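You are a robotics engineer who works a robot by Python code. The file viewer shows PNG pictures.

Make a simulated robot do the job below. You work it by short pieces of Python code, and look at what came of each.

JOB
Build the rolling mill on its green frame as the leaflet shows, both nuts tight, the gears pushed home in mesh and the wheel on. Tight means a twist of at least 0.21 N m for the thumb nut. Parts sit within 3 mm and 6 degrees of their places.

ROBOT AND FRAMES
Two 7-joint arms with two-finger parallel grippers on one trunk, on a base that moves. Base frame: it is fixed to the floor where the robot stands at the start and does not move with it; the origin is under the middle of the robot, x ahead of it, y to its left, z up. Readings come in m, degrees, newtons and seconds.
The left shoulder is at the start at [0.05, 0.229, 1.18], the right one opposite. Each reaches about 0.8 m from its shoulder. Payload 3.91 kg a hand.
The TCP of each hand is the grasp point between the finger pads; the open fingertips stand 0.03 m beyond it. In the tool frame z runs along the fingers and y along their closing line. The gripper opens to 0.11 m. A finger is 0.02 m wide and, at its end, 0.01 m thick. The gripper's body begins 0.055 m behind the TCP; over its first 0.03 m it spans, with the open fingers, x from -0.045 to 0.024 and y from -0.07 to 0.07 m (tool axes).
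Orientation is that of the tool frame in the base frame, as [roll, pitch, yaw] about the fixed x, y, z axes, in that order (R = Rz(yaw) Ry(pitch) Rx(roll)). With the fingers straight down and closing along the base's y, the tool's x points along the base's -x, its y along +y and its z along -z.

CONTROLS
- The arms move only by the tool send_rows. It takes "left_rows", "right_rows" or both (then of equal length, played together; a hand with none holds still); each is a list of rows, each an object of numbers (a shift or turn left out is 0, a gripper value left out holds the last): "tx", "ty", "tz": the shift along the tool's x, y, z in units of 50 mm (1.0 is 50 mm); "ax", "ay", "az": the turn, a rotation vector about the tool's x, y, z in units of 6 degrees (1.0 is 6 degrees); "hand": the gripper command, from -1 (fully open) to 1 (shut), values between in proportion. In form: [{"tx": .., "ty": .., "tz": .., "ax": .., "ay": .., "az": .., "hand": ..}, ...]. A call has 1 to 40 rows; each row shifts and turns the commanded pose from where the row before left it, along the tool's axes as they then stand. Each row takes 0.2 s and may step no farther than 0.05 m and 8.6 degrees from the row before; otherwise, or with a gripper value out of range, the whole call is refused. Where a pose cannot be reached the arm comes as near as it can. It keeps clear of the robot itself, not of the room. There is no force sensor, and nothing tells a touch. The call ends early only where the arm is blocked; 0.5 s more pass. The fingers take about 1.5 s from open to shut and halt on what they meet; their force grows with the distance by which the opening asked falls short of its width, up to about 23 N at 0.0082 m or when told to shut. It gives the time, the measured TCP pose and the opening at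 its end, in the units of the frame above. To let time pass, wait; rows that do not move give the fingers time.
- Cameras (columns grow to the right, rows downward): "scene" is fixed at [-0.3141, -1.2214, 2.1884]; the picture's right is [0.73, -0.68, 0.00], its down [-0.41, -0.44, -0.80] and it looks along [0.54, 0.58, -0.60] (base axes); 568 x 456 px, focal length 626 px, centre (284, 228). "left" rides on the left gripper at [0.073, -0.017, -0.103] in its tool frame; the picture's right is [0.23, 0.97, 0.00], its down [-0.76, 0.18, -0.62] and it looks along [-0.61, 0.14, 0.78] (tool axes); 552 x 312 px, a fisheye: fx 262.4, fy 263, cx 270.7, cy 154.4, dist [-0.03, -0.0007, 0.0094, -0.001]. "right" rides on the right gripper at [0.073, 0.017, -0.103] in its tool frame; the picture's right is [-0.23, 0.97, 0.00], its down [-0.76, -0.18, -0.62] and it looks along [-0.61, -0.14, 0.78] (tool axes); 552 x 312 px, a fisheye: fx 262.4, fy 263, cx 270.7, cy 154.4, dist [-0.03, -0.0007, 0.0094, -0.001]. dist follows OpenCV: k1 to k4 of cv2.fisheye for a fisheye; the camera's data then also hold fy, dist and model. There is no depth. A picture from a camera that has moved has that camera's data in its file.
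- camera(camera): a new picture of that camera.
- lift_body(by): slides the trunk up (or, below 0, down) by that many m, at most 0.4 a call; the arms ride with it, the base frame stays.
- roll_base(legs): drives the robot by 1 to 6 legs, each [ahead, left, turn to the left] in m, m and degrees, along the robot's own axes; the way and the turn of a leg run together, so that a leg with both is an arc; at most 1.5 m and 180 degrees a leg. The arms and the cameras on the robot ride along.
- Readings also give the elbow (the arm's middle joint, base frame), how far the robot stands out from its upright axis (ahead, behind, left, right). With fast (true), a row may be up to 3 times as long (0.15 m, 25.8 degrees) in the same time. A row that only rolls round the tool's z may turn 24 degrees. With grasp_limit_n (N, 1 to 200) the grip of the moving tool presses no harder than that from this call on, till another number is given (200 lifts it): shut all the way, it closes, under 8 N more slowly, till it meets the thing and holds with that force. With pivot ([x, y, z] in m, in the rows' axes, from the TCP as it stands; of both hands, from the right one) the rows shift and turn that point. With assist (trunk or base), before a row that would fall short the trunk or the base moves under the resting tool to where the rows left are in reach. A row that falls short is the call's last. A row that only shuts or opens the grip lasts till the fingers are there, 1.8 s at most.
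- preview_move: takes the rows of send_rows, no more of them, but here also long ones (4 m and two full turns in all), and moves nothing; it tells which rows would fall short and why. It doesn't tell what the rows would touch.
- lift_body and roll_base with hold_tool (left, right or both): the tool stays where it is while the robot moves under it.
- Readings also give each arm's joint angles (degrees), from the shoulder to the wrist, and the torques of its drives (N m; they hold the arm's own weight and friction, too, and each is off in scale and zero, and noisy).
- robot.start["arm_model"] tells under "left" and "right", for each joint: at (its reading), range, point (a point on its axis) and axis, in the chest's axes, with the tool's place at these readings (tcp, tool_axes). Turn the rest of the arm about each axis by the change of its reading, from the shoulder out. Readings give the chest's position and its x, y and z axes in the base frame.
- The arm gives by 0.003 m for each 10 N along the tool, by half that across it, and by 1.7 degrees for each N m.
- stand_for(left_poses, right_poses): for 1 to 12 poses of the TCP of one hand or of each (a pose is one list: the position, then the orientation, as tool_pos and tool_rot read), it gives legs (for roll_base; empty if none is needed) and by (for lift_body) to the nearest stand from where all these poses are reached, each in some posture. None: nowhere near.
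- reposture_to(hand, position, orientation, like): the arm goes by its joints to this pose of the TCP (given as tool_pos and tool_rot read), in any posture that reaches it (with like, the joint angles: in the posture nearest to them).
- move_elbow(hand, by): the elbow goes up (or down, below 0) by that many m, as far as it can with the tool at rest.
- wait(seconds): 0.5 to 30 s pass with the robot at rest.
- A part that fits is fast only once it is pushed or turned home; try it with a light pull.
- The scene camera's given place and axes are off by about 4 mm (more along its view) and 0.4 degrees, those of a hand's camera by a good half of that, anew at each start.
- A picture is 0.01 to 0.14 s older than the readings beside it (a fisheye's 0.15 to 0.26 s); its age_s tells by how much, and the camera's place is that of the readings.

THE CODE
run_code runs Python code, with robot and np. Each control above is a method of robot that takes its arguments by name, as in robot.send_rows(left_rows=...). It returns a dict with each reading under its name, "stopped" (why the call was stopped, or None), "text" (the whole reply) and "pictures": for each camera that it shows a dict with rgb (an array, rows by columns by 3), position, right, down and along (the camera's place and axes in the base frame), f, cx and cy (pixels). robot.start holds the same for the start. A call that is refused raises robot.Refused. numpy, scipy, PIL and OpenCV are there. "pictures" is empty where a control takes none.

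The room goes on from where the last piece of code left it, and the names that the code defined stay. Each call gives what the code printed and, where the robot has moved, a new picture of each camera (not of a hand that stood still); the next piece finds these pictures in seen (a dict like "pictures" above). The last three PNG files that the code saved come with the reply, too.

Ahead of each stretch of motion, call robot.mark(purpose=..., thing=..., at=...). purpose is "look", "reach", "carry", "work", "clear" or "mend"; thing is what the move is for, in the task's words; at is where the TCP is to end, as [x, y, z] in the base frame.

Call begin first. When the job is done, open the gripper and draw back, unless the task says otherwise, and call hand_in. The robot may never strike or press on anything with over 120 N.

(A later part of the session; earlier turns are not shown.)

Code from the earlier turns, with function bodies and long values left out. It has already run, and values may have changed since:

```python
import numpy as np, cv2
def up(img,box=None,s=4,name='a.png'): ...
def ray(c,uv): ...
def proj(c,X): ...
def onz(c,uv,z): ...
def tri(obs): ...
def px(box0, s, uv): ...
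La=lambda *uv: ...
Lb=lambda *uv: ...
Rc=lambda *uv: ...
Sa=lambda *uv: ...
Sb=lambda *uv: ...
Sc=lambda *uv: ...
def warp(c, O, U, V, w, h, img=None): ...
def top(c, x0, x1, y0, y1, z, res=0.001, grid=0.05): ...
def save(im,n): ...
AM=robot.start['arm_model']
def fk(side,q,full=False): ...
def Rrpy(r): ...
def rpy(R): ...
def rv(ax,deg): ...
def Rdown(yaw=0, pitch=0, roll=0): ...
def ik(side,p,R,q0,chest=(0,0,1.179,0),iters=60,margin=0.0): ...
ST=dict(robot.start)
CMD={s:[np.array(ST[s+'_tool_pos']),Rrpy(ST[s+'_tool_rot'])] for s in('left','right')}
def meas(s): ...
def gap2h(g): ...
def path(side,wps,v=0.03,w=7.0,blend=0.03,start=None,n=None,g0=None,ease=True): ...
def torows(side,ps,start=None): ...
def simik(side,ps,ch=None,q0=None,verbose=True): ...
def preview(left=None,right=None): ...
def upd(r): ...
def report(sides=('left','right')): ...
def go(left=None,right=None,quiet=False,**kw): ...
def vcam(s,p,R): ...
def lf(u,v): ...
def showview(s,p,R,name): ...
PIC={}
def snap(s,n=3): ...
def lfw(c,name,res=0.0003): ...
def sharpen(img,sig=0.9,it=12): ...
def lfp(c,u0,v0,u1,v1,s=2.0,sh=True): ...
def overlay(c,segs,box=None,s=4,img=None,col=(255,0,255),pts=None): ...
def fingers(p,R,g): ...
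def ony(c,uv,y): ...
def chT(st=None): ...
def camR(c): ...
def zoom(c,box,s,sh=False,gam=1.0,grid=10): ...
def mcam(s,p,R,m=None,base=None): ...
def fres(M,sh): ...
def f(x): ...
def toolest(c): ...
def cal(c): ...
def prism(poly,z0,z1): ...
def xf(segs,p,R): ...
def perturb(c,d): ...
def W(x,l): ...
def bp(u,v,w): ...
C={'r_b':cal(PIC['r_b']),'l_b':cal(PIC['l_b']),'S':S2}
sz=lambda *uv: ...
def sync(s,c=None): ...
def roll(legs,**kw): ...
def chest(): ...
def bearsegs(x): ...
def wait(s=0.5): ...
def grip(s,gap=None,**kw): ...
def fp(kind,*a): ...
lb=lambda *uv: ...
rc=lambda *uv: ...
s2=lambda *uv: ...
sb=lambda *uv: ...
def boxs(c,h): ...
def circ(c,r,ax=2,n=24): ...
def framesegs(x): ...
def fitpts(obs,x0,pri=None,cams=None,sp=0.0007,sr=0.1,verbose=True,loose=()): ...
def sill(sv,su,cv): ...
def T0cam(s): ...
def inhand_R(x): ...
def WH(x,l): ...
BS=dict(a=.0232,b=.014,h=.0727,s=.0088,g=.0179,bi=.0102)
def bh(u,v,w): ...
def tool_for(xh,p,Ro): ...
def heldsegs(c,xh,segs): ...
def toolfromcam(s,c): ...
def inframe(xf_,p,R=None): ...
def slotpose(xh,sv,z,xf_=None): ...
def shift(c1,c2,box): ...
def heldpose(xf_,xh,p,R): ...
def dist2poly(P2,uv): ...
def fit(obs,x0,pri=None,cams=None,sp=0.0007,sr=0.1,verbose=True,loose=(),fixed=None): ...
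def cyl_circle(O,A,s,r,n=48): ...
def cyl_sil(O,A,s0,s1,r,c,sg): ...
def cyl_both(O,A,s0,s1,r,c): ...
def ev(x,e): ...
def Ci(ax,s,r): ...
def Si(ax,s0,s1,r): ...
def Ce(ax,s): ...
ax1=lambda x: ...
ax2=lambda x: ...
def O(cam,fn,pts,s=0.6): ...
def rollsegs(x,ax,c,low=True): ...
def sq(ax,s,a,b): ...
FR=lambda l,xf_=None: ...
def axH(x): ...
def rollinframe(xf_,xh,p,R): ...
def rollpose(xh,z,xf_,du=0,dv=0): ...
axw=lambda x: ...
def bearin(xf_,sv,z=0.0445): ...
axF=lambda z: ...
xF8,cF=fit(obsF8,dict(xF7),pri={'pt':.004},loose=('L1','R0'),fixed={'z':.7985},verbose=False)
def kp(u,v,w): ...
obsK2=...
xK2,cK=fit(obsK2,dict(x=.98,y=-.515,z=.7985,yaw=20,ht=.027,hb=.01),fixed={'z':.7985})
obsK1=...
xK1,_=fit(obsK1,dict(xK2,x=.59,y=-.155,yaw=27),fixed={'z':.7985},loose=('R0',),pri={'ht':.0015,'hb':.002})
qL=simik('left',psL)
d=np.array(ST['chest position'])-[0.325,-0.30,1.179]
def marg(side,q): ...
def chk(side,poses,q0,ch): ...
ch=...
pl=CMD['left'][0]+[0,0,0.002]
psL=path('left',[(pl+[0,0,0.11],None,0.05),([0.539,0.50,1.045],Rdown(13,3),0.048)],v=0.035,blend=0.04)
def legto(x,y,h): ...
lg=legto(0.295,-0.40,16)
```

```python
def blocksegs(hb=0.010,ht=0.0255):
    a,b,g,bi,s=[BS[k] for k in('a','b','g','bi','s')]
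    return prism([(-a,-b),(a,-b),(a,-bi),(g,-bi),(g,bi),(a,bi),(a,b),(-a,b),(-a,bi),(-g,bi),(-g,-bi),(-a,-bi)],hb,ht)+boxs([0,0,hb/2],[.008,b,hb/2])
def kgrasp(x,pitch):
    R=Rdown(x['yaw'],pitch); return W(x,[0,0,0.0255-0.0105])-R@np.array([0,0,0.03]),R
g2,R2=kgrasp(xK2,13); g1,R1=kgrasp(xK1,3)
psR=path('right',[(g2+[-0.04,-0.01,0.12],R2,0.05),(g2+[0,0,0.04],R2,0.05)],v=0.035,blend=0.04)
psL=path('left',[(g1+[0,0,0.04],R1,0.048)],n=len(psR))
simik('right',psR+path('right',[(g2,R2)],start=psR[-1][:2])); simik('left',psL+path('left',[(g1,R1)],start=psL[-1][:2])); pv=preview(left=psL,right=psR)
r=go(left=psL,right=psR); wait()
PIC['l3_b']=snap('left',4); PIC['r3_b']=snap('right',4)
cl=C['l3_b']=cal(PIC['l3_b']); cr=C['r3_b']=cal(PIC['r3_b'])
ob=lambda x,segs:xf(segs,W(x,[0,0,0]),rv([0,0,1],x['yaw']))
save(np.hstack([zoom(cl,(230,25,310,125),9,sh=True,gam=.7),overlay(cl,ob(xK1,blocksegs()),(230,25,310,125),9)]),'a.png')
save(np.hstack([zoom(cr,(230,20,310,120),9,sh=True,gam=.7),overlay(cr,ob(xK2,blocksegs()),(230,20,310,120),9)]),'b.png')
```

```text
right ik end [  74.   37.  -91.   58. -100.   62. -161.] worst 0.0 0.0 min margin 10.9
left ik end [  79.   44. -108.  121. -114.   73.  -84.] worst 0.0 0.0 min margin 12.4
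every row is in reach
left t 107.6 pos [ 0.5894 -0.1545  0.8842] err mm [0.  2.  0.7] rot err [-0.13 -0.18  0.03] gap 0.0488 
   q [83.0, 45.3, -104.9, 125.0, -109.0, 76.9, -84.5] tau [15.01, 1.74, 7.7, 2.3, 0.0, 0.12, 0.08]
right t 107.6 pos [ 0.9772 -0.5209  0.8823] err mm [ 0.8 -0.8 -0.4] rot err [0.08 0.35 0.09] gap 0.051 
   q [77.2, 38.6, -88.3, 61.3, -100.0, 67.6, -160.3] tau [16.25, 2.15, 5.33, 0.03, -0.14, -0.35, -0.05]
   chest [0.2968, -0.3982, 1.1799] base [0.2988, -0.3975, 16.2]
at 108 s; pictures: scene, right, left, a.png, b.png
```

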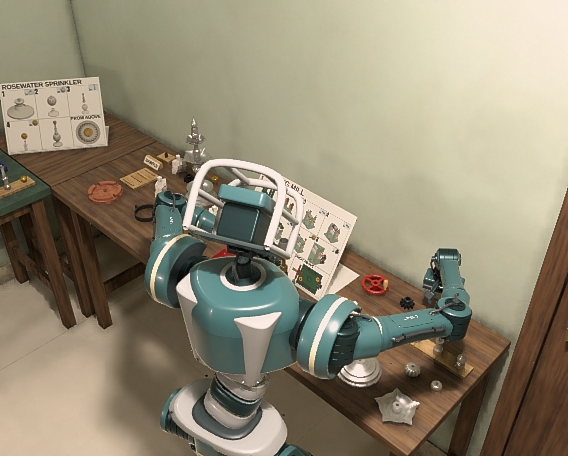

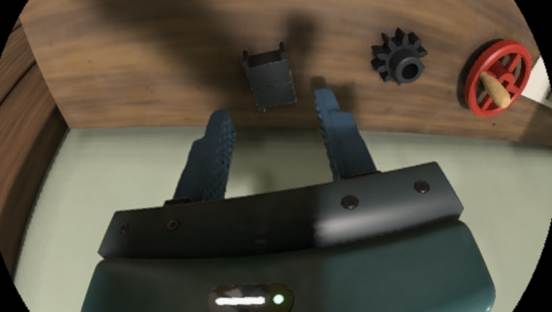

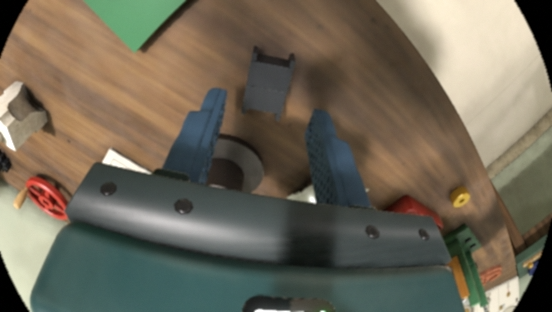

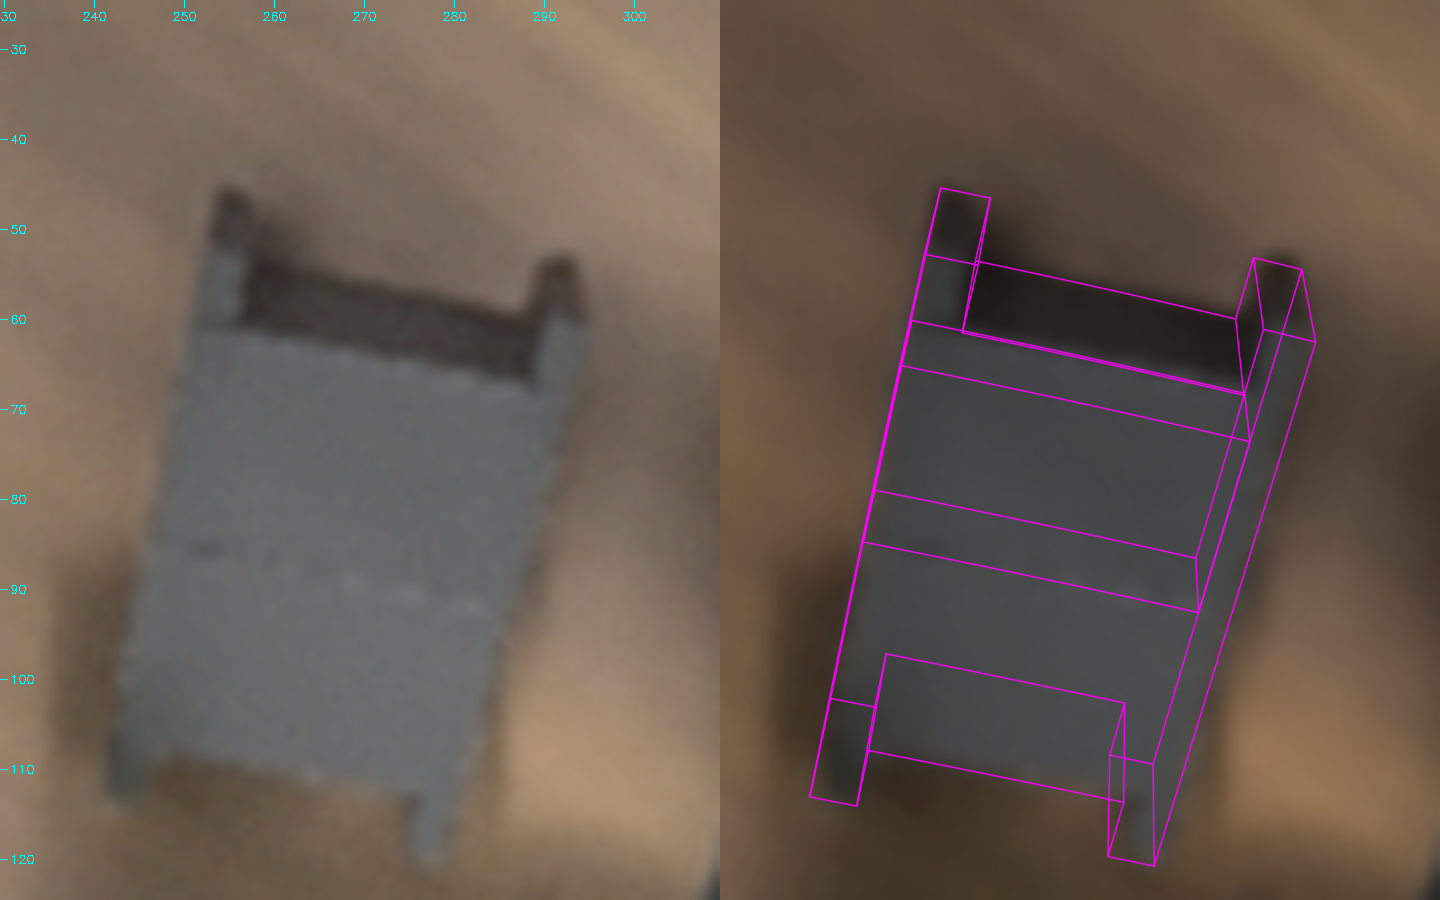

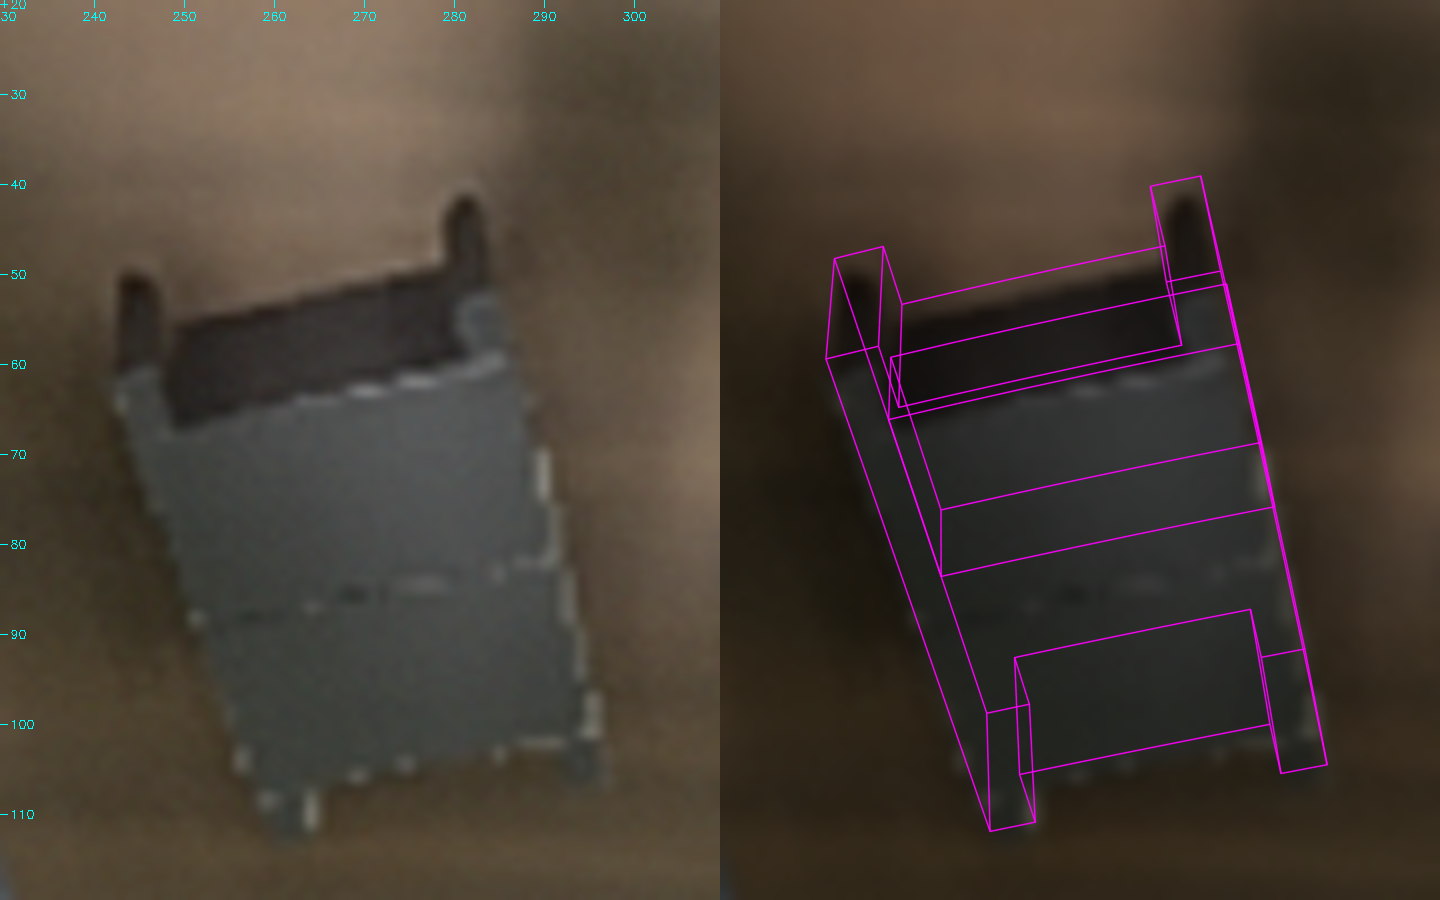

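```python
o1=[('l3_b',kp(-1,-1,1),(252,52)),('l3_b',kp(-1,1,1),(295.3,61)),('l3_b',kp(1,-1,1),(240.5,113)),('l3_b',kp(1,1,1),(278.7,121)),('l3_b',kp(-2,-2,1),(256,61.3)),('l3_b',kp(-2,2,1),(289,67.8)),('l3_b',kp(2,-2,1),(246.5,107.5)),('l3_b',kp(2,2,1),(276,113)),('l3_b',kp(-1,-1,0),(253.7,44.7)),('l3_b',kp(-1,1,0),(293.7,53.3))]
xK1b,c1=fit(o1+obsK1,dict(xK1),fixed={'z':.7985},loose=('R0','r_z'))
o2=[('r3_b',kp(-1,-1,1),(242,61)),('r3_b',kp(-1,1,1),(285.5,51.7)),('r3_b',kp(1,-1,1),(259,113.5),1),('r3_b',kp(1,1,1),(297.3,107),1),('r3_b',kp(-2,-2,1),(249,67.5)),('r3_b',kp(-2,2,1),(281,60)),('r3_b',kp(2,-2,1),(264,107.3)),('r3_b',kp(2,2,1),(291.5,102)),('r3_b',kp(-1,-1,0),(242.7,49.7)),('r3_b',kp(-1,1,0),(283,40.8))]
xK2b,c2=fit(o2+obsK2,dict(xK2),fixed={'z':.7985},loose=('r_d','r_b','l_b'))
CMD['left']=list(toolfromcam('left',c1['l3_b'])); CMD['right']=list(toolfromcam('right',c2['r3_b']))
g2,R2=kgrasp(xK2b,13); g1,R1=kgrasp(xK1b,3)
psR=path('right',[(g2+[0,0,0.018],R2,0.044),(g2,R2,0.042)],v=0.014,blend=0.01); psL=path('left',[(g1+[0,0,0.018],R1,0.044),(g1,R1,0.042)],n=len(psR),blend=0.01)
r=go(left=psL,right=psR,quiet=True)
r=go(left=[(CMD['left'][0],CMD['left'][1],1.0)],right=[(CMD['right'][0],CMD['right'][1],1.0)]); wait()
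PIC['l3_c']=snap('left',4); PIC['r3_c']=snap('right',4); print(ST['left_finger_gap'],ST['right_finger_gap'])
save(np.hstack([zoom(PIC['l3_c'],(225,50,315,160),9,sh=True,gam=.6),zoom(PIC['r3_c'],(225,50,315,160),9,sh=True,gam=.6)]),'a.png')
```

```text
x 0.5901±0.0008, y -0.1560±0.0008, yaw 29.5769±0.3148, ht 0.0255±0.0010, hb 0.0099±0.0014
res rms 0.81 big []
   [('R0', [1.0, 0.1, 0.2], [-0.01, -0.02, 0.09]), ('l3_b', [-0.0, 0.0, -0.3], [-0.0, 0.01, -0.02]), ('r_z', [-0.9, -0.3, 0.3], [-0.02, -0.0, 0.04])]
x 0.9836±0.0009, y -0.5174±0.0008, yaw 20.7653±0.3041, ht 0.0262±0.0010, hb 0.0103±0.0013
res rms 0.7 big []
   [('l_b', [0.1, -0.2, 0.1], [-0.02, -0.0, 0.06]), ('r3_b', [-0.1, -0.0, -0.2], [-0.01, 0.01, -0.01]), ('r_b', [1.7, -0.6, 0.3], [-0.0, -0.03, 0.02]), ('r_d', [0.7, 1.1, -0.2], [0.0, 0.01, -0.03])]
left t 110.5 pos [ 0.5895 -0.1569  0.8427] err mm [ 0.8 -0.2 -0.8] rot err [ 0.14 -0.04  0.13] gap 0.0278 
   q [78.2, 43.3, -107.3, 121.2, -114.5, 73.8, -83.2] tau [15.04, 2.33, 7.16, 2.84, 0.1, 0.27, 0.07]
right t 110.5 pos [ 0.9768 -0.5184  0.844 ] err mm [-0.5  1.4  1.3] rot err [ 0.02 -0.32  0.01] gap 0.028 
   q [73.4, 36.5, -89.0, 57.6, -101.2, 62.7, -161.2] tau [16.54, 2.02, 5.16, 0.14, -0.14, -0.24, 0.03]
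   chest [0.2969, -0.3983, 1.1799] base [0.2988, -0.3976, 16.2]
0.0278 0.028
at 111 s; pictures: scene, right, left, a.png
```

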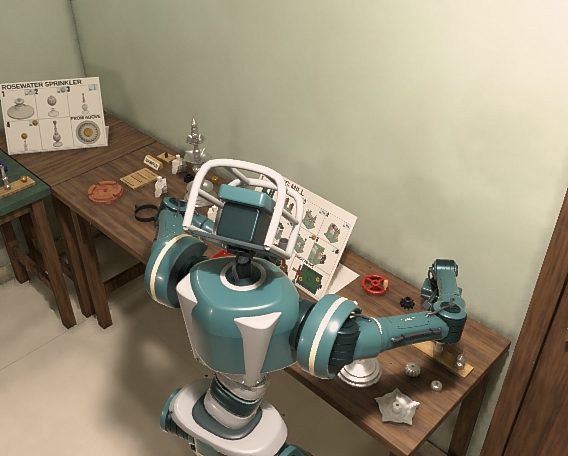

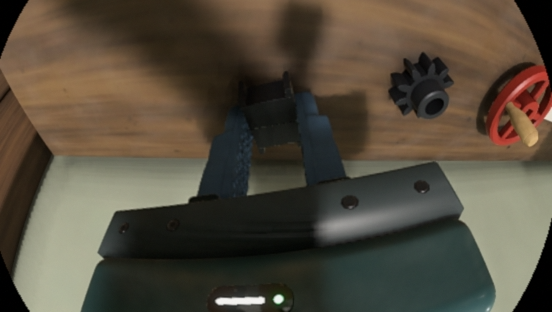

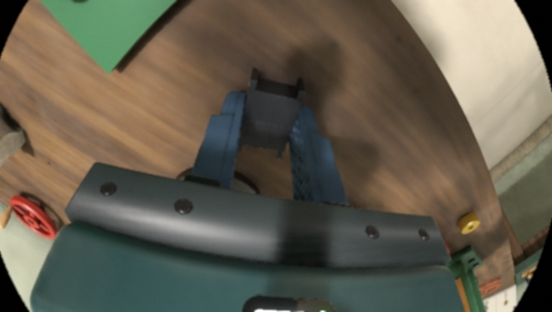

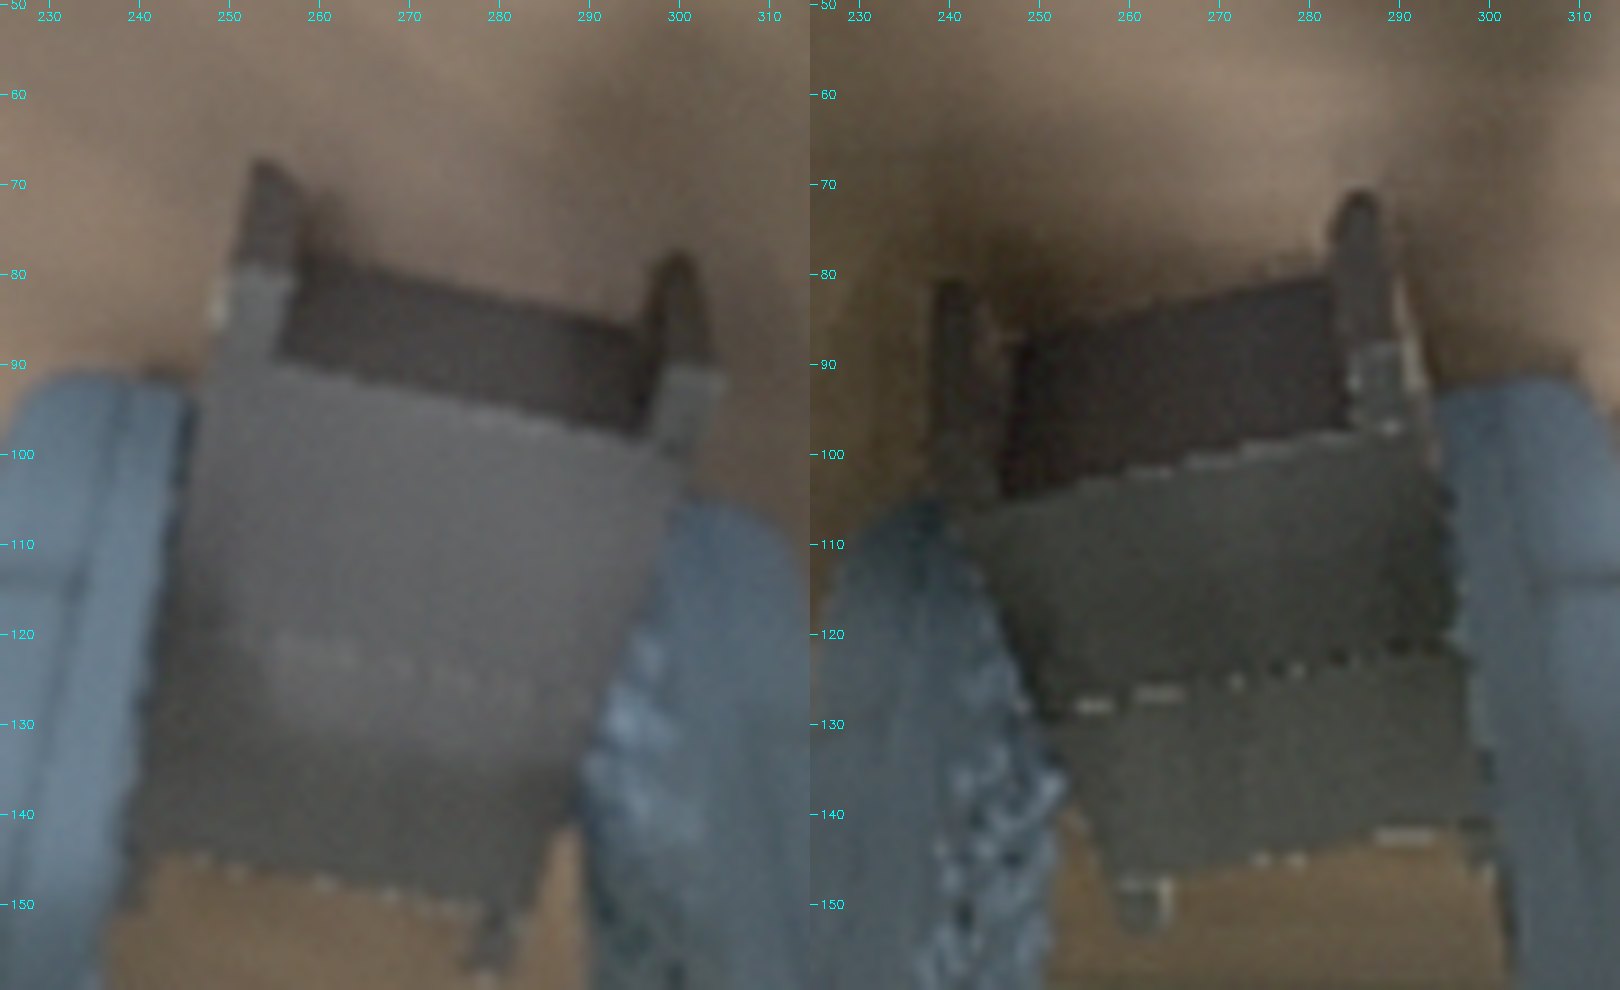

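```python
def rel(p,yaw,pitch,roll_=0):
    c=chest(); return np.array([c[0],c[1],0])+rv([0,0,1],c[3])@np.array(p),Rdown(yaw+c[3],pitch,roll_)
robot.mark(purpose='carry',thing='black blocks to the frame',at=FR([0,-.053,.153],xF8).round(4).tolist())
pr,Rr=rel([0.335,-0.01,1.07],3.4,13); pl,Rl=rel([0.33,0.345,1.05],3.4,3)
psR=path('right',[(CMD['right'][0]+[-0.005,0,0.12],None),([0.83,-0.44,1.05],None),(pr,Rr)],v=0.035,blend=0.05)
psL=path('left',[(CMD['left'][0]+[0,0,0.09],None),(pl,Rl)],n=len(psR)-4,v=0.035,blend=0.05)
simik('right',psR); simik('left',psL); pv=preview(left=psL,right=psR)
r=go(left=psL,right=psR); PIC['l3_d']=snap('left',3); PIC['r3_d']=snap('right',3)
if not r['stopped'] and min(ST['left_finger_gap'],ST['right_finger_gap'])>0.026:
    lg=legto(0.205,0.125,0); print(lg)
    r=roll([lg]); wait(); report(); PIC['l3_e']=snap('left',4); PIC['r3_e']=snap('right',4)
    save(np.hstack([zoom(PIC['l3_e'],(225,55,315,165),9,sh=True,gam=.6),zoom(PIC['r3_d'],(225,55,315,165),9,sh=True,gam=.6)]),'a.png')
```

```text
right ik end [ 98.  18. -82. 121. -91.  97. -80.] worst 0.0 0.0 min margin 11.0
left ik end [ 104.   85.  -92.  129.  -83.   97. -133.] worst 0.0 0.0 min margin 10.9
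Traceback (most recent call last):
  File "code63", line 8, in <module>
    simik('right',psR); simik('left',psL); pv=preview(left=psL,right=psR)
                                              ~~~~~~~^^^^^^^^^^^^^^^^^^^^
  File "code6", line 95, in preview
    r=robot.preview_move(**kw); print(r['text']); return r
Refused: give rows for one hand, or as many for the one as for the other
at 111 s; pictures: none, as the robot has not moved
```

```python
def preview(left=None,right=None):
    d={k:list(v) for k,v in(('left',left),('right',right)) if v}; N=max(len(v) for v in d.values())
    r=robot.preview_move(**{k+'_rows':torows(k,v+[v[-1]]*(N-len(v))) for k,v in d.items()}); print(r['text']); return r
pv=preview(left=psL,right=psR)
if 'every row' in pv['text']:
    r=go(left=psL,right=psR); PIC['l3_d']=snap('left',3); PIC['r3_d']=snap('right',3)
    if not r['stopped'] and min(ST['left_finger_gap'],ST['right_finger_gap'])>0.026:
        lg=legto(0.205,0.125,0); print(lg)
        r=roll([lg]); wait(); report(); PIC['l3_e']=snap('left',4); PIC['r3_e']=snap('right',4)
        save(np.hstack([zoom(PIC['l3_e'],(225,55,315,165),9,sh=True,gam=.6),zoom(PIC['r3_e'],(225,55,315,165),9,sh=True,gam=.6)]),'a.png')
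```

```text
every row is in reach
left t 115.0 pos [0.5206 0.0236 1.0493] err mm [ 2.7 -1.3 -0.7] rot err [-0.07  0.19  0.05] gap 0.0278 
   q [100.6, 84.7, -88.6, 128.6, -83.9, 96.8, -132.4] tau [9.35, -0.04, 8.52, -0.46, 0.03, 0.02, 0.06]
right t 115.0 pos [ 0.6196 -0.3134  1.0681] err mm [-1.9  1.3 -1.9] rot err [-0.08 -0.35 -0.1 ] gap 0.028 
   q [99.2, 17.8, -83.7, 121.7, -90.9, 95.7, -79.7] tau [12.4, 1.66, 6.08, -2.04, -0.21, -0.04, -0.02]
   chest [0.2972, -0.3982, 1.1819] base [0.2988, -0.3975, 16.2]
[-0.0178, 0.5327, -16.15]
stopped None chest [0.2065, 0.1184, 1.1832] [ 0.03  0.01 -0.11]
left t 120.7 pos [0.5384 0.4633 1.0492] err mm [ 0.8  2.2 -0. ] rot err [0.06 0.   0.06] gap 0.0278 
   q [100.6, 84.9, -88.6, 128.6, -83.8, 96.9, -132.4] tau [9.57, -0.2, 8.19, -0.58, 0.01, 0.1, 0.06]
right t 120.7 pos [0.5396 0.1109 1.0666] err mm [-0.7  0.  -0.3] rot err [ 0.    0.   -0.04] gap 0.028 
   q [99.1, 17.9, -83.7, 121.7, -90.9, 95.6, -79.8] tau [12.66, 1.08, 6.23, -1.66, -0.32, 0.01, 0.06]
   chest [0.2059, 0.1192, 1.1827] base [0.2053, 0.1171, -0.1]
at 121 s; pictures: scene, right, left, a.png
```

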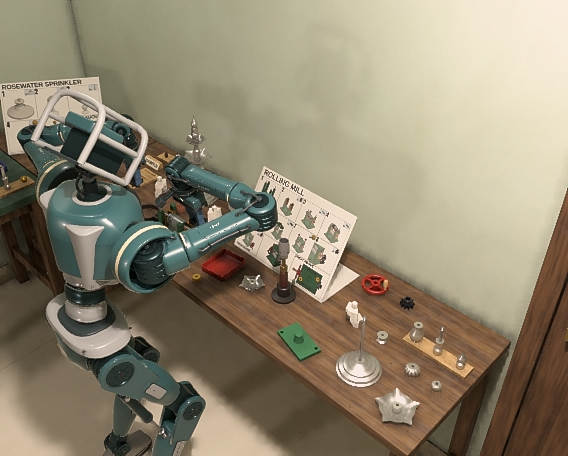

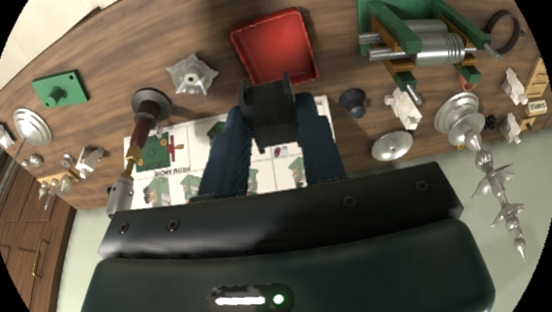

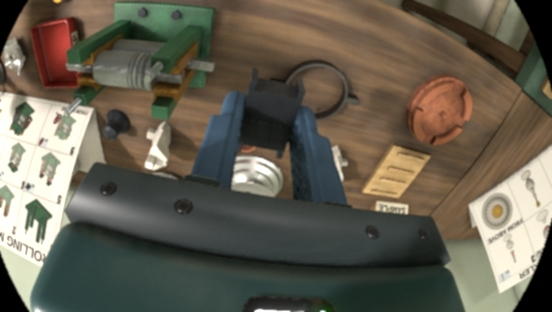

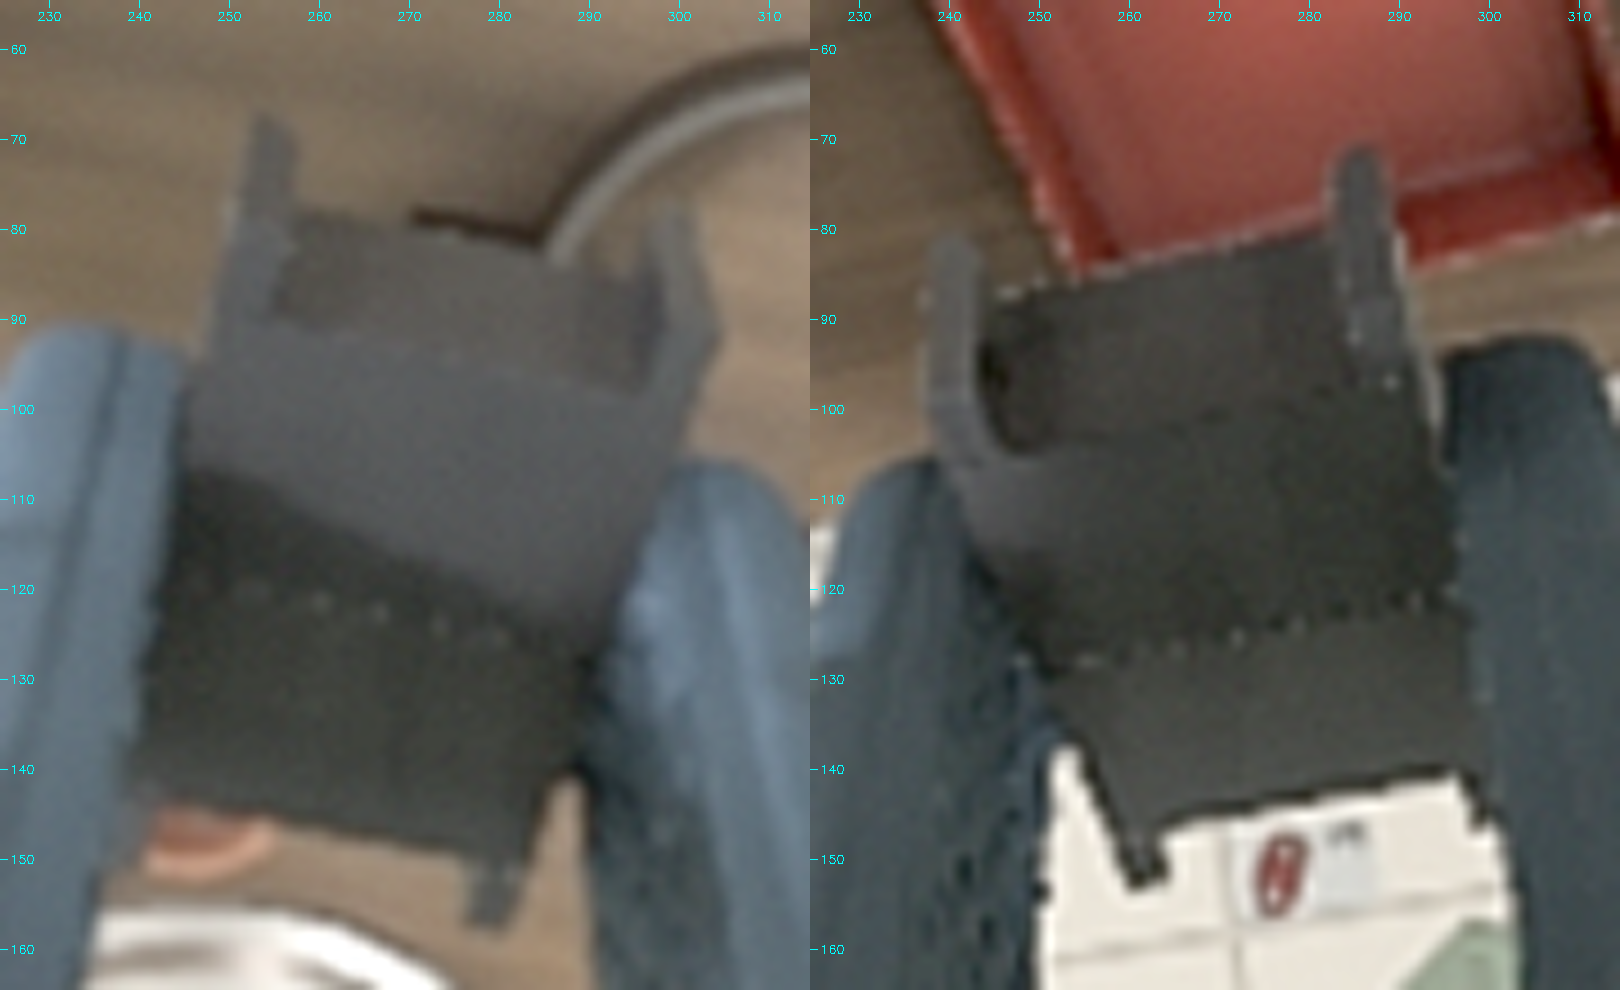

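```python
KH={1:0.026,0:0.010,-1:0}
def kh(u,v,w): return lambda x:WH(x,[np.sign(u)*BS[{1:'a',2:'g',3:'s'}[abs(u)]],np.sign(v)*BS[{1:'b',2:'bi'}[abs(v)]],KH[w]])
def k0(pitch):
    t=np.array([0,0,.03])+Rdown(0,pitch).T@np.array([0,0,-0.015]); return dict(tx=t[0],ty=0,tz=t[2],rx=0,ry=pitch,rz=0)
oL=[('TL',kh(-1,-1,0),(252.7,66.8)),('TL',kh(-1,1,0),(301,77.8)),('TL',kh(-1,-1,1),(249.7,79)),('TL',kh(-1,1,1),(305.3,91)),('TL',kh(-2,-2,1),(255.3,89.7)),('TL',kh(-2,2,1),(296,98.7)),('TL',kh(-2,-2,0),(257.5,77.7),1),('TL',kh(-2,2,0),(295.5,85.7),1),('TL',kh(1,1,1),(281,158.5)),('TL',kh(2,-2,1),(241.5,143.7),1),('TL',kh(2,2,1),(277,151))]
oR=[('TR',kh(-1,-1,0),(238,80.8)),('TR',kh(-1,1,0),(287.5,70)),('TR',kh(-1,-1,1),(237,99)),('TR',kh(-1,1,1),(290.7,87)),('TR',kh(-2,-2,1),(246,105.5)),('TR',kh(-2,2,1),(285,97.7)),('TR',kh(-2,-2,0),(246,87.8),1),('TR',kh(-2,2,0),(282.3,80.3),1),('TR',kh(1,-1,1),(259.3,154)),('TR',kh(2,-2,1),(264,147)),('TR',kh(2,2,1),(297,140.7))]
pr_={'tz':.001,'rx':.4,'rz':.4,'ry':.7}
kL,_=fit(oL,k0(3),pri=pr_); kR,_=fit(oR,k0(13),pri=pr_); print(k0(3),k0(13))
robot.mark(purpose='carry',thing='black block into the right slot',at=slotpose(kR,-1,0.108,xF8)[0].round(4).tolist())
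sync('right',PIC['r3_e'])
p1,R1=slotpose(kR,-1,xF8['H']+0.002,xF8)
ps=path('right',[(p1+[-0.005,-0.015,0.055],R1),(p1,R1)],v=0.025,blend=0.03); simik('right',ps)
r=go(right=ps); wait(); PIC['r3_f']=snap('right',5); c=C['r3_f']=cal(PIC['r3_f'])
save(np.vstack([zoom(c,(225,25,465,135),8,sh=True,gam=.7),overlay(c,framesegs(xF8),(225,25,465,135),8)]),'a.png')
```

```text
tx 0.0015±0.0004, ty 0.0001±0.0002, tz 0.0453±0.0006, rx 0.0047±0.3627, ry 2.8537±0.4923, rz -0.2859±0.2599
res rms 0.95 big [('TL', (301, 77.8), np.float64(2.2)), ('TL', (295.5, 85.7), np.float64(-2.5))]
   [('TL', [0.0, 0.0, -0.0], [-0.0, -0.0, -0.0])]
tx 0.0040±0.0004, ty -0.0002±0.0002, tz 0.0450±0.0007, rx -0.0686±0.3525, ry 13.4316±0.4673, rz 0.3097±0.2733
res rms 0.82 big []
   [('TR', [0.0, 0.0, -0.0], [0.0, -0.0, 0.0])]
{'tx': np.float64(0.0007850393436441575), 'ty': 0, 'tz': np.float64(0.04497944302131861), 'rx': 0, 'ry': 3, 'rz': 0} {'tx': np.float64(0.003374265815157975), 'ty': 0, 'tz': np.float64(0.04461555097177852), 'rx': 0, 'ry': 13, 'rz': 0}
right ik end [  91.   -9.  -94.   87. -102.   86.  -86.] worst 0.0 0.0 min margin 13.7
right t 123.5 pos [0.5926 0.2627 0.9833] err mm [0.3 0.6 1.1] rot err [-0.04 -0.07  0.17] gap 0.028 
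   q [91.8, -9.3, -94.1, 86.7, -101.6, 86.3, -86.6] tau [13.59, 1.61, 6.8, -0.23, -0.34, -0.01, 0.05]
   chest [0.2059, 0.1193, 1.1827] base [0.2053, 0.1172, -0.1]
at 124 s; pictures: scene, right, a.png
```

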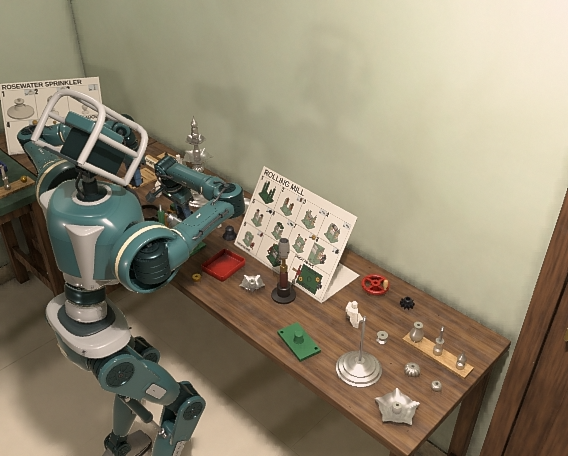

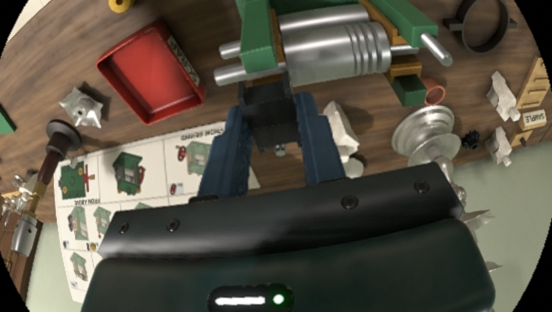

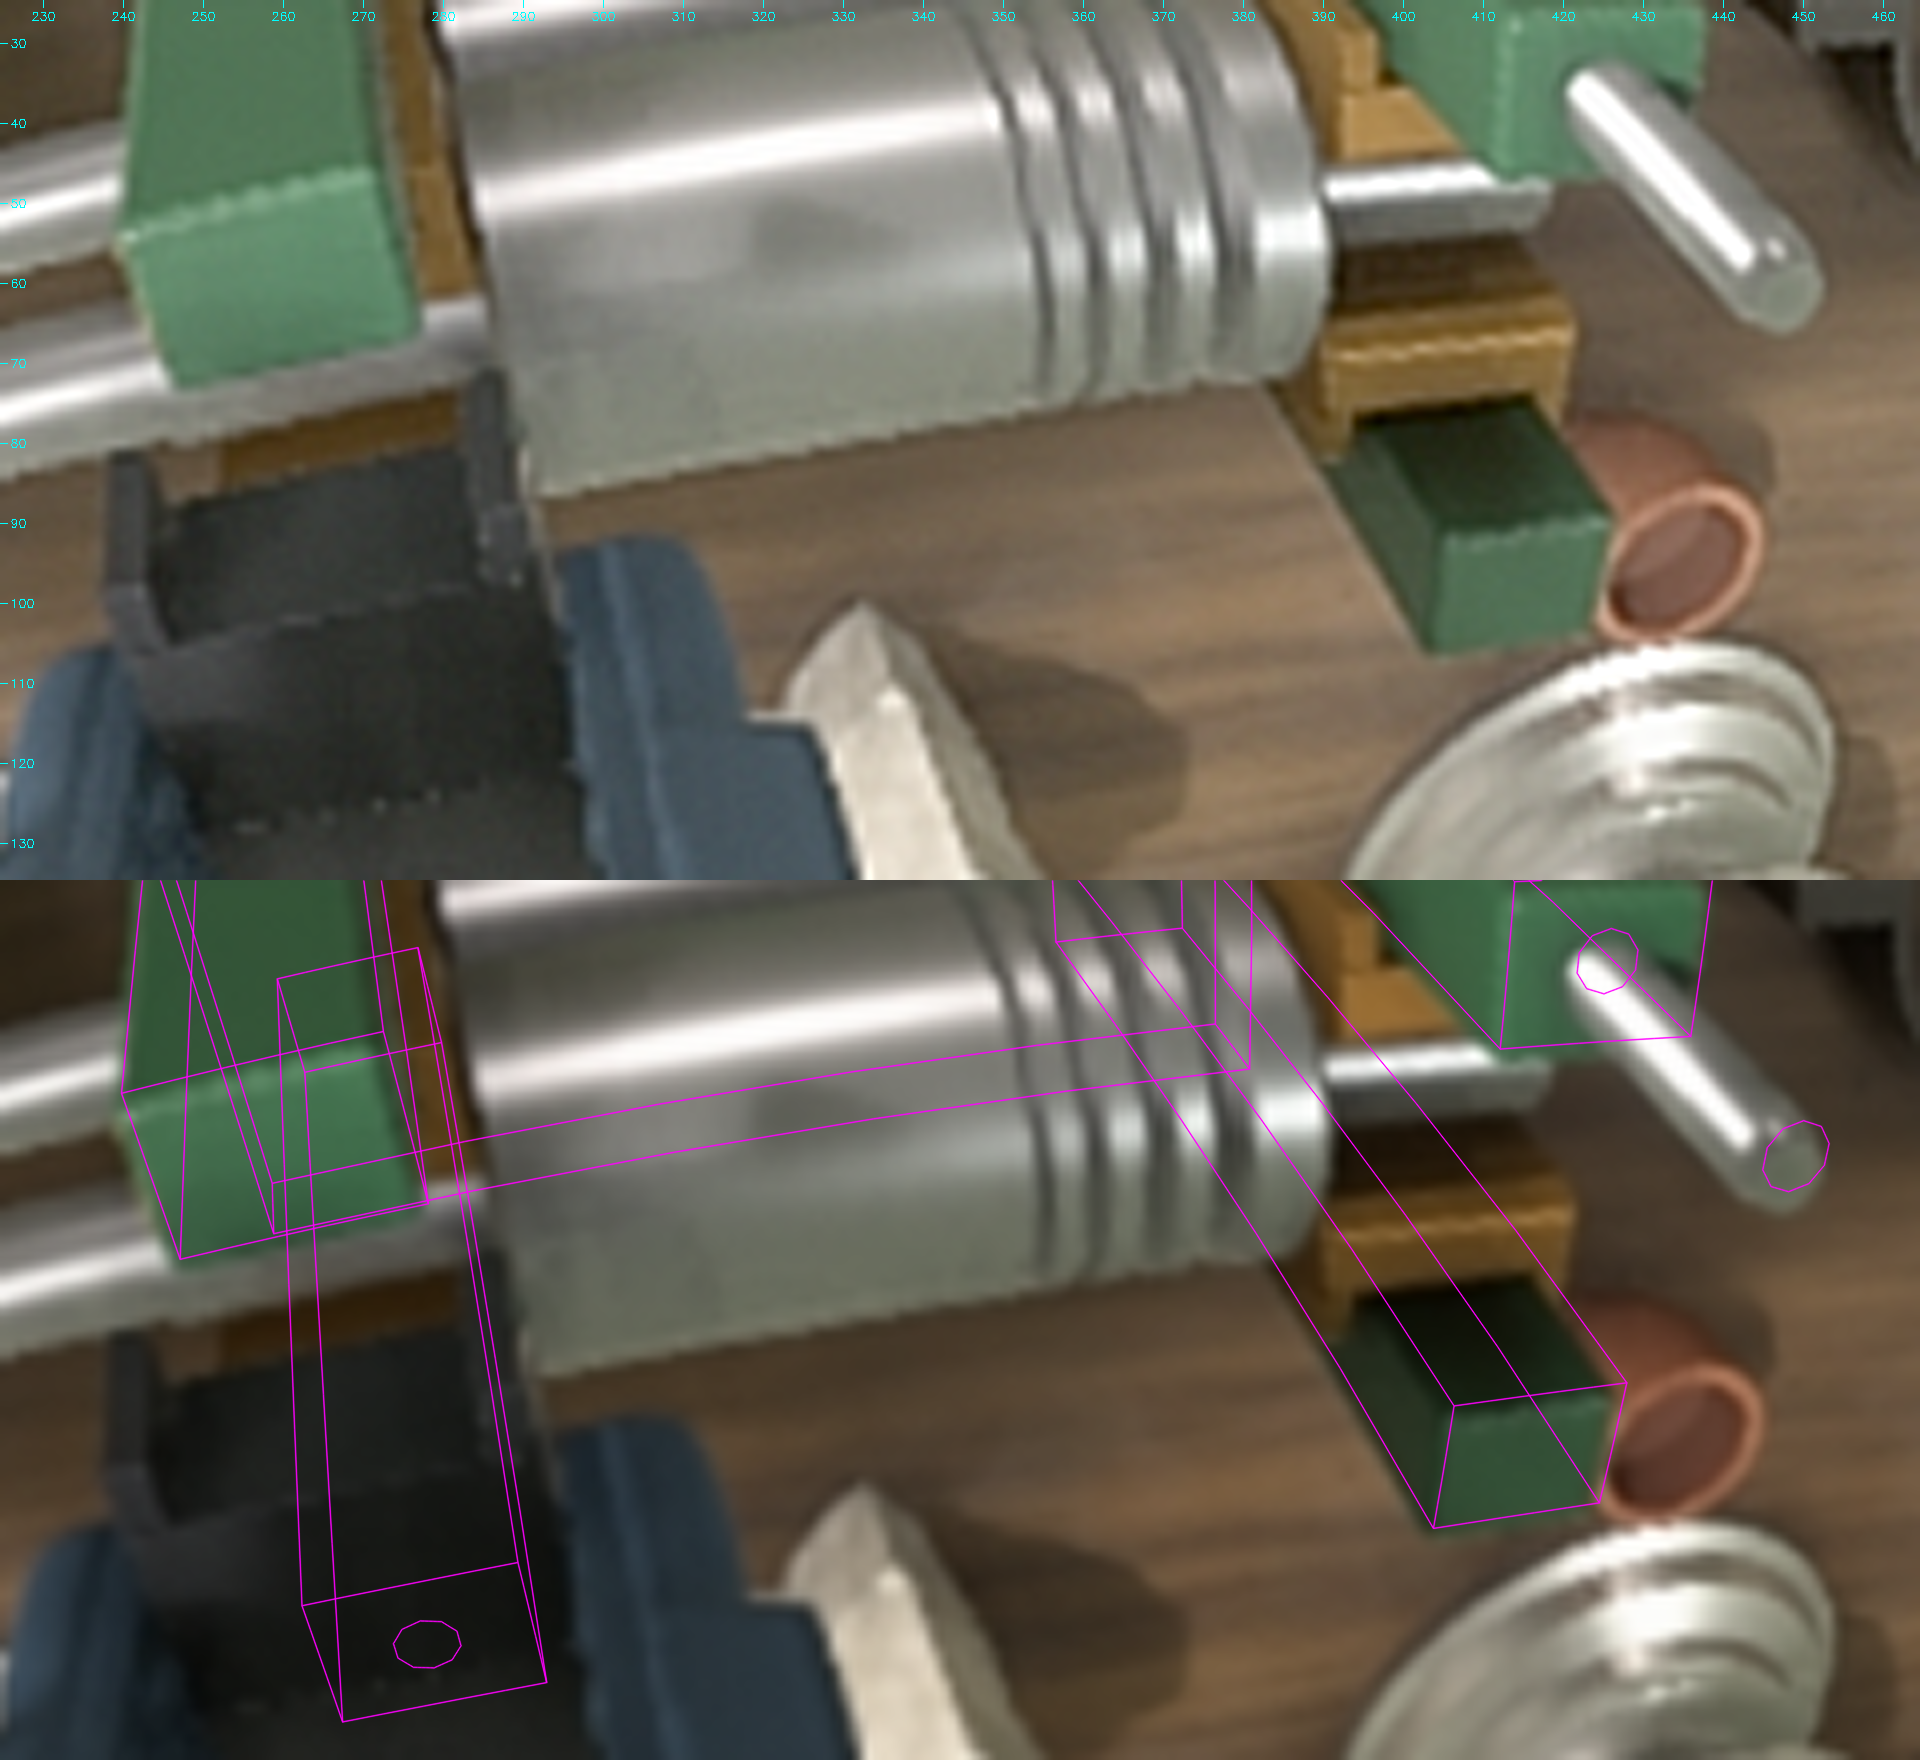

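```python
def locate(key,obs,xf_=None,sp=0.0012,sr=0.12):
    xf_=xF8 if xf_ is None else xf_
    _,cs=fit([(key,)+tuple(o) for o in obs],dict(xf_,dummy=0.),fixed=dict(xf_),pri={'dummy':1},sp=sp,sr=sr)
    c=cs[key]; p,R=toolfromcam(c['side'],c); c['T']=(p,R); return c,p,R
c,p,R=locate('r3_f',[(fp('post',-1,-1,-1,-1),(239.2,54)),(fp('post',-1,-1,-1,1),(272,45.6)),(fp('post',-1,-1,1,1),(277.7,66.3)),(fp('post',-1,-1,1,-1),(246.3,73.7)),
(fp('post',1,1,-1,-1),(405,92)),(fp('post',1,1,-1,1),(426.3,88.8)),(fp('post',1,1,1,1),(423.5,104)),(fp('post',1,1,1,-1),(403,106.8)),(fp('post',-1,1,1,-1),(411.3,47.3)),(fp('post',-1,1,-1,-1),(412.7,26.5),1),(fp('stud',-1),(447.5,61.3))])
heldpose(xF8,kR,p,R); CMD['right']=[p,R]
ps=path('right',[slotpose(kR,-1,xF8['H']-0.005,xF8),slotpose(kR,-1,0.113,xF8)],v=0.005,blend=0.002)
r=go(right=ps); e=meas('right')[0][2]-CMD['right'][0][2]
if e<0.003: r=go(right=path('right',[slotpose(kR,-1,0.1055,xF8)],v=0.003,ease=False))
PIC['r3_g']=snap('right',4); PIC['l3_g']=snap('left',4); heldpose(xF8,kR,*toolest(PIC['r3_g']))
save(np.hstack([zoom(PIC['r3_g'],(220,45,330,165),8,sh=True,gam=.6),zoom(PIC['l3_g'],(55,10,165,130),8,sh=True,gam=.7)]),'a.png')
```

```text
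dummy 0.0000±1.0000
res rms 0.5 big []
   [('r3_f', [-1.3, 0.5, 0.0], [0.01, 0.02, 0.03])]
held in frame mm [ -0.4 -51.4 139.8] rot [-0.03 -0.02  0.15]
right t 125.8 pos [0.5937 0.2617 0.9565] err mm [ 1.4 -0.4  0.3] rot err [-0.04 -0.07  0.17] gap 0.028 
   q [89.4, -9.4, -96.8, 86.4, -103.8, 83.9, -86.1] tau [13.78, -0.64, 7.01, -0.19, -0.36, -0.15, 0.02]
   chest [0.2059, 0.1193, 1.1827] base [0.2053, 0.1172, -0.1]
right t 126.7 pos [0.5926 0.2619 0.9526] err mm [ 0.3 -0.2  3.9] rot err [-0.11 -0.48  0.15] gap 0.028 
   q [89.1, -9.5, -97.3, 86.3, -104.4, 83.7, -85.8] tau [10.8, -1.79, 4.38, 0.3, 0.1, -0.29, 0.07]
   chest [0.2055, 0.1191, 1.1829] base [0.2053, 0.1171, -0.1]
held in frame mm [  0.7 -52.4 109. ] rot [-0.13 -0.45  0.11]
at 127 s; pictures: scene, right, a.png
```

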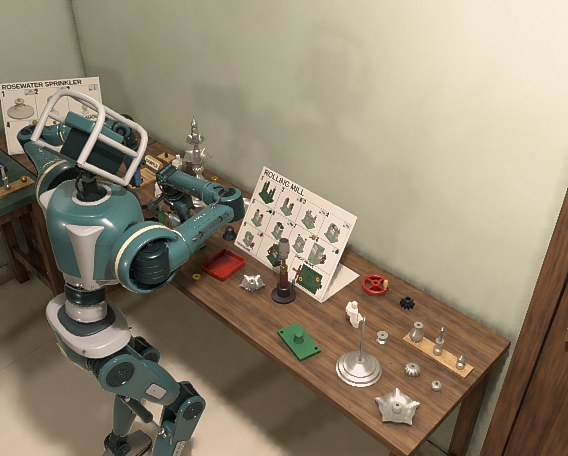

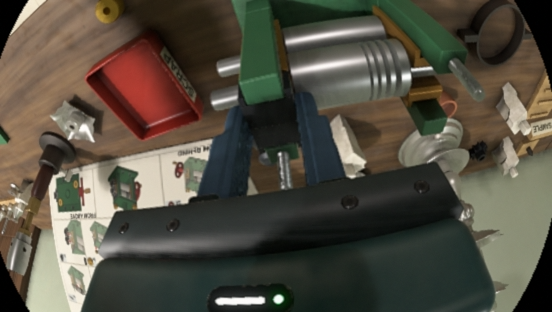

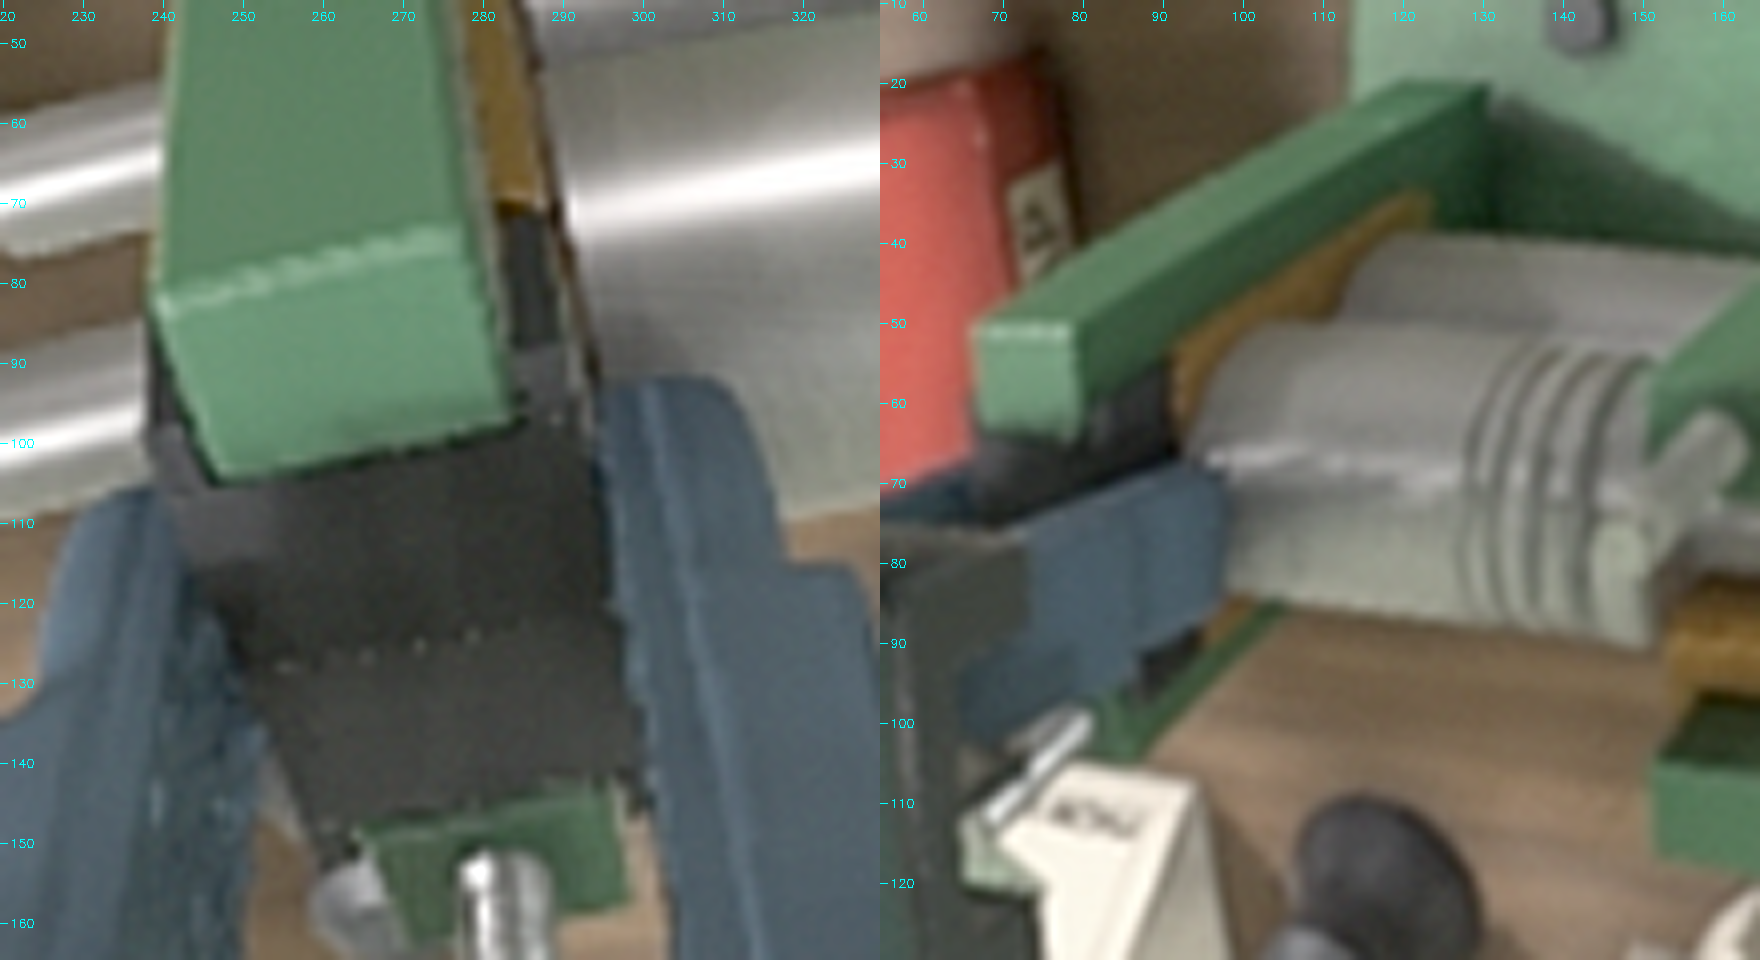

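```python
save(np.hstack([zoom(PIC['r_a'],(170,0,290,75),8,sh=True),zoom(PIC['r_z'],(30,3,105,63),10,sh=True)]),'a.png')
save(np.hstack([zoom(PIC['r3_a'],(415,0,490,65),11,sh=True),zoom(PIC['r3_e'],(25,60,100,115),13,sh=True)]),'b.png')
```

```text
at 127 s; pictures: a.png, b.png
```

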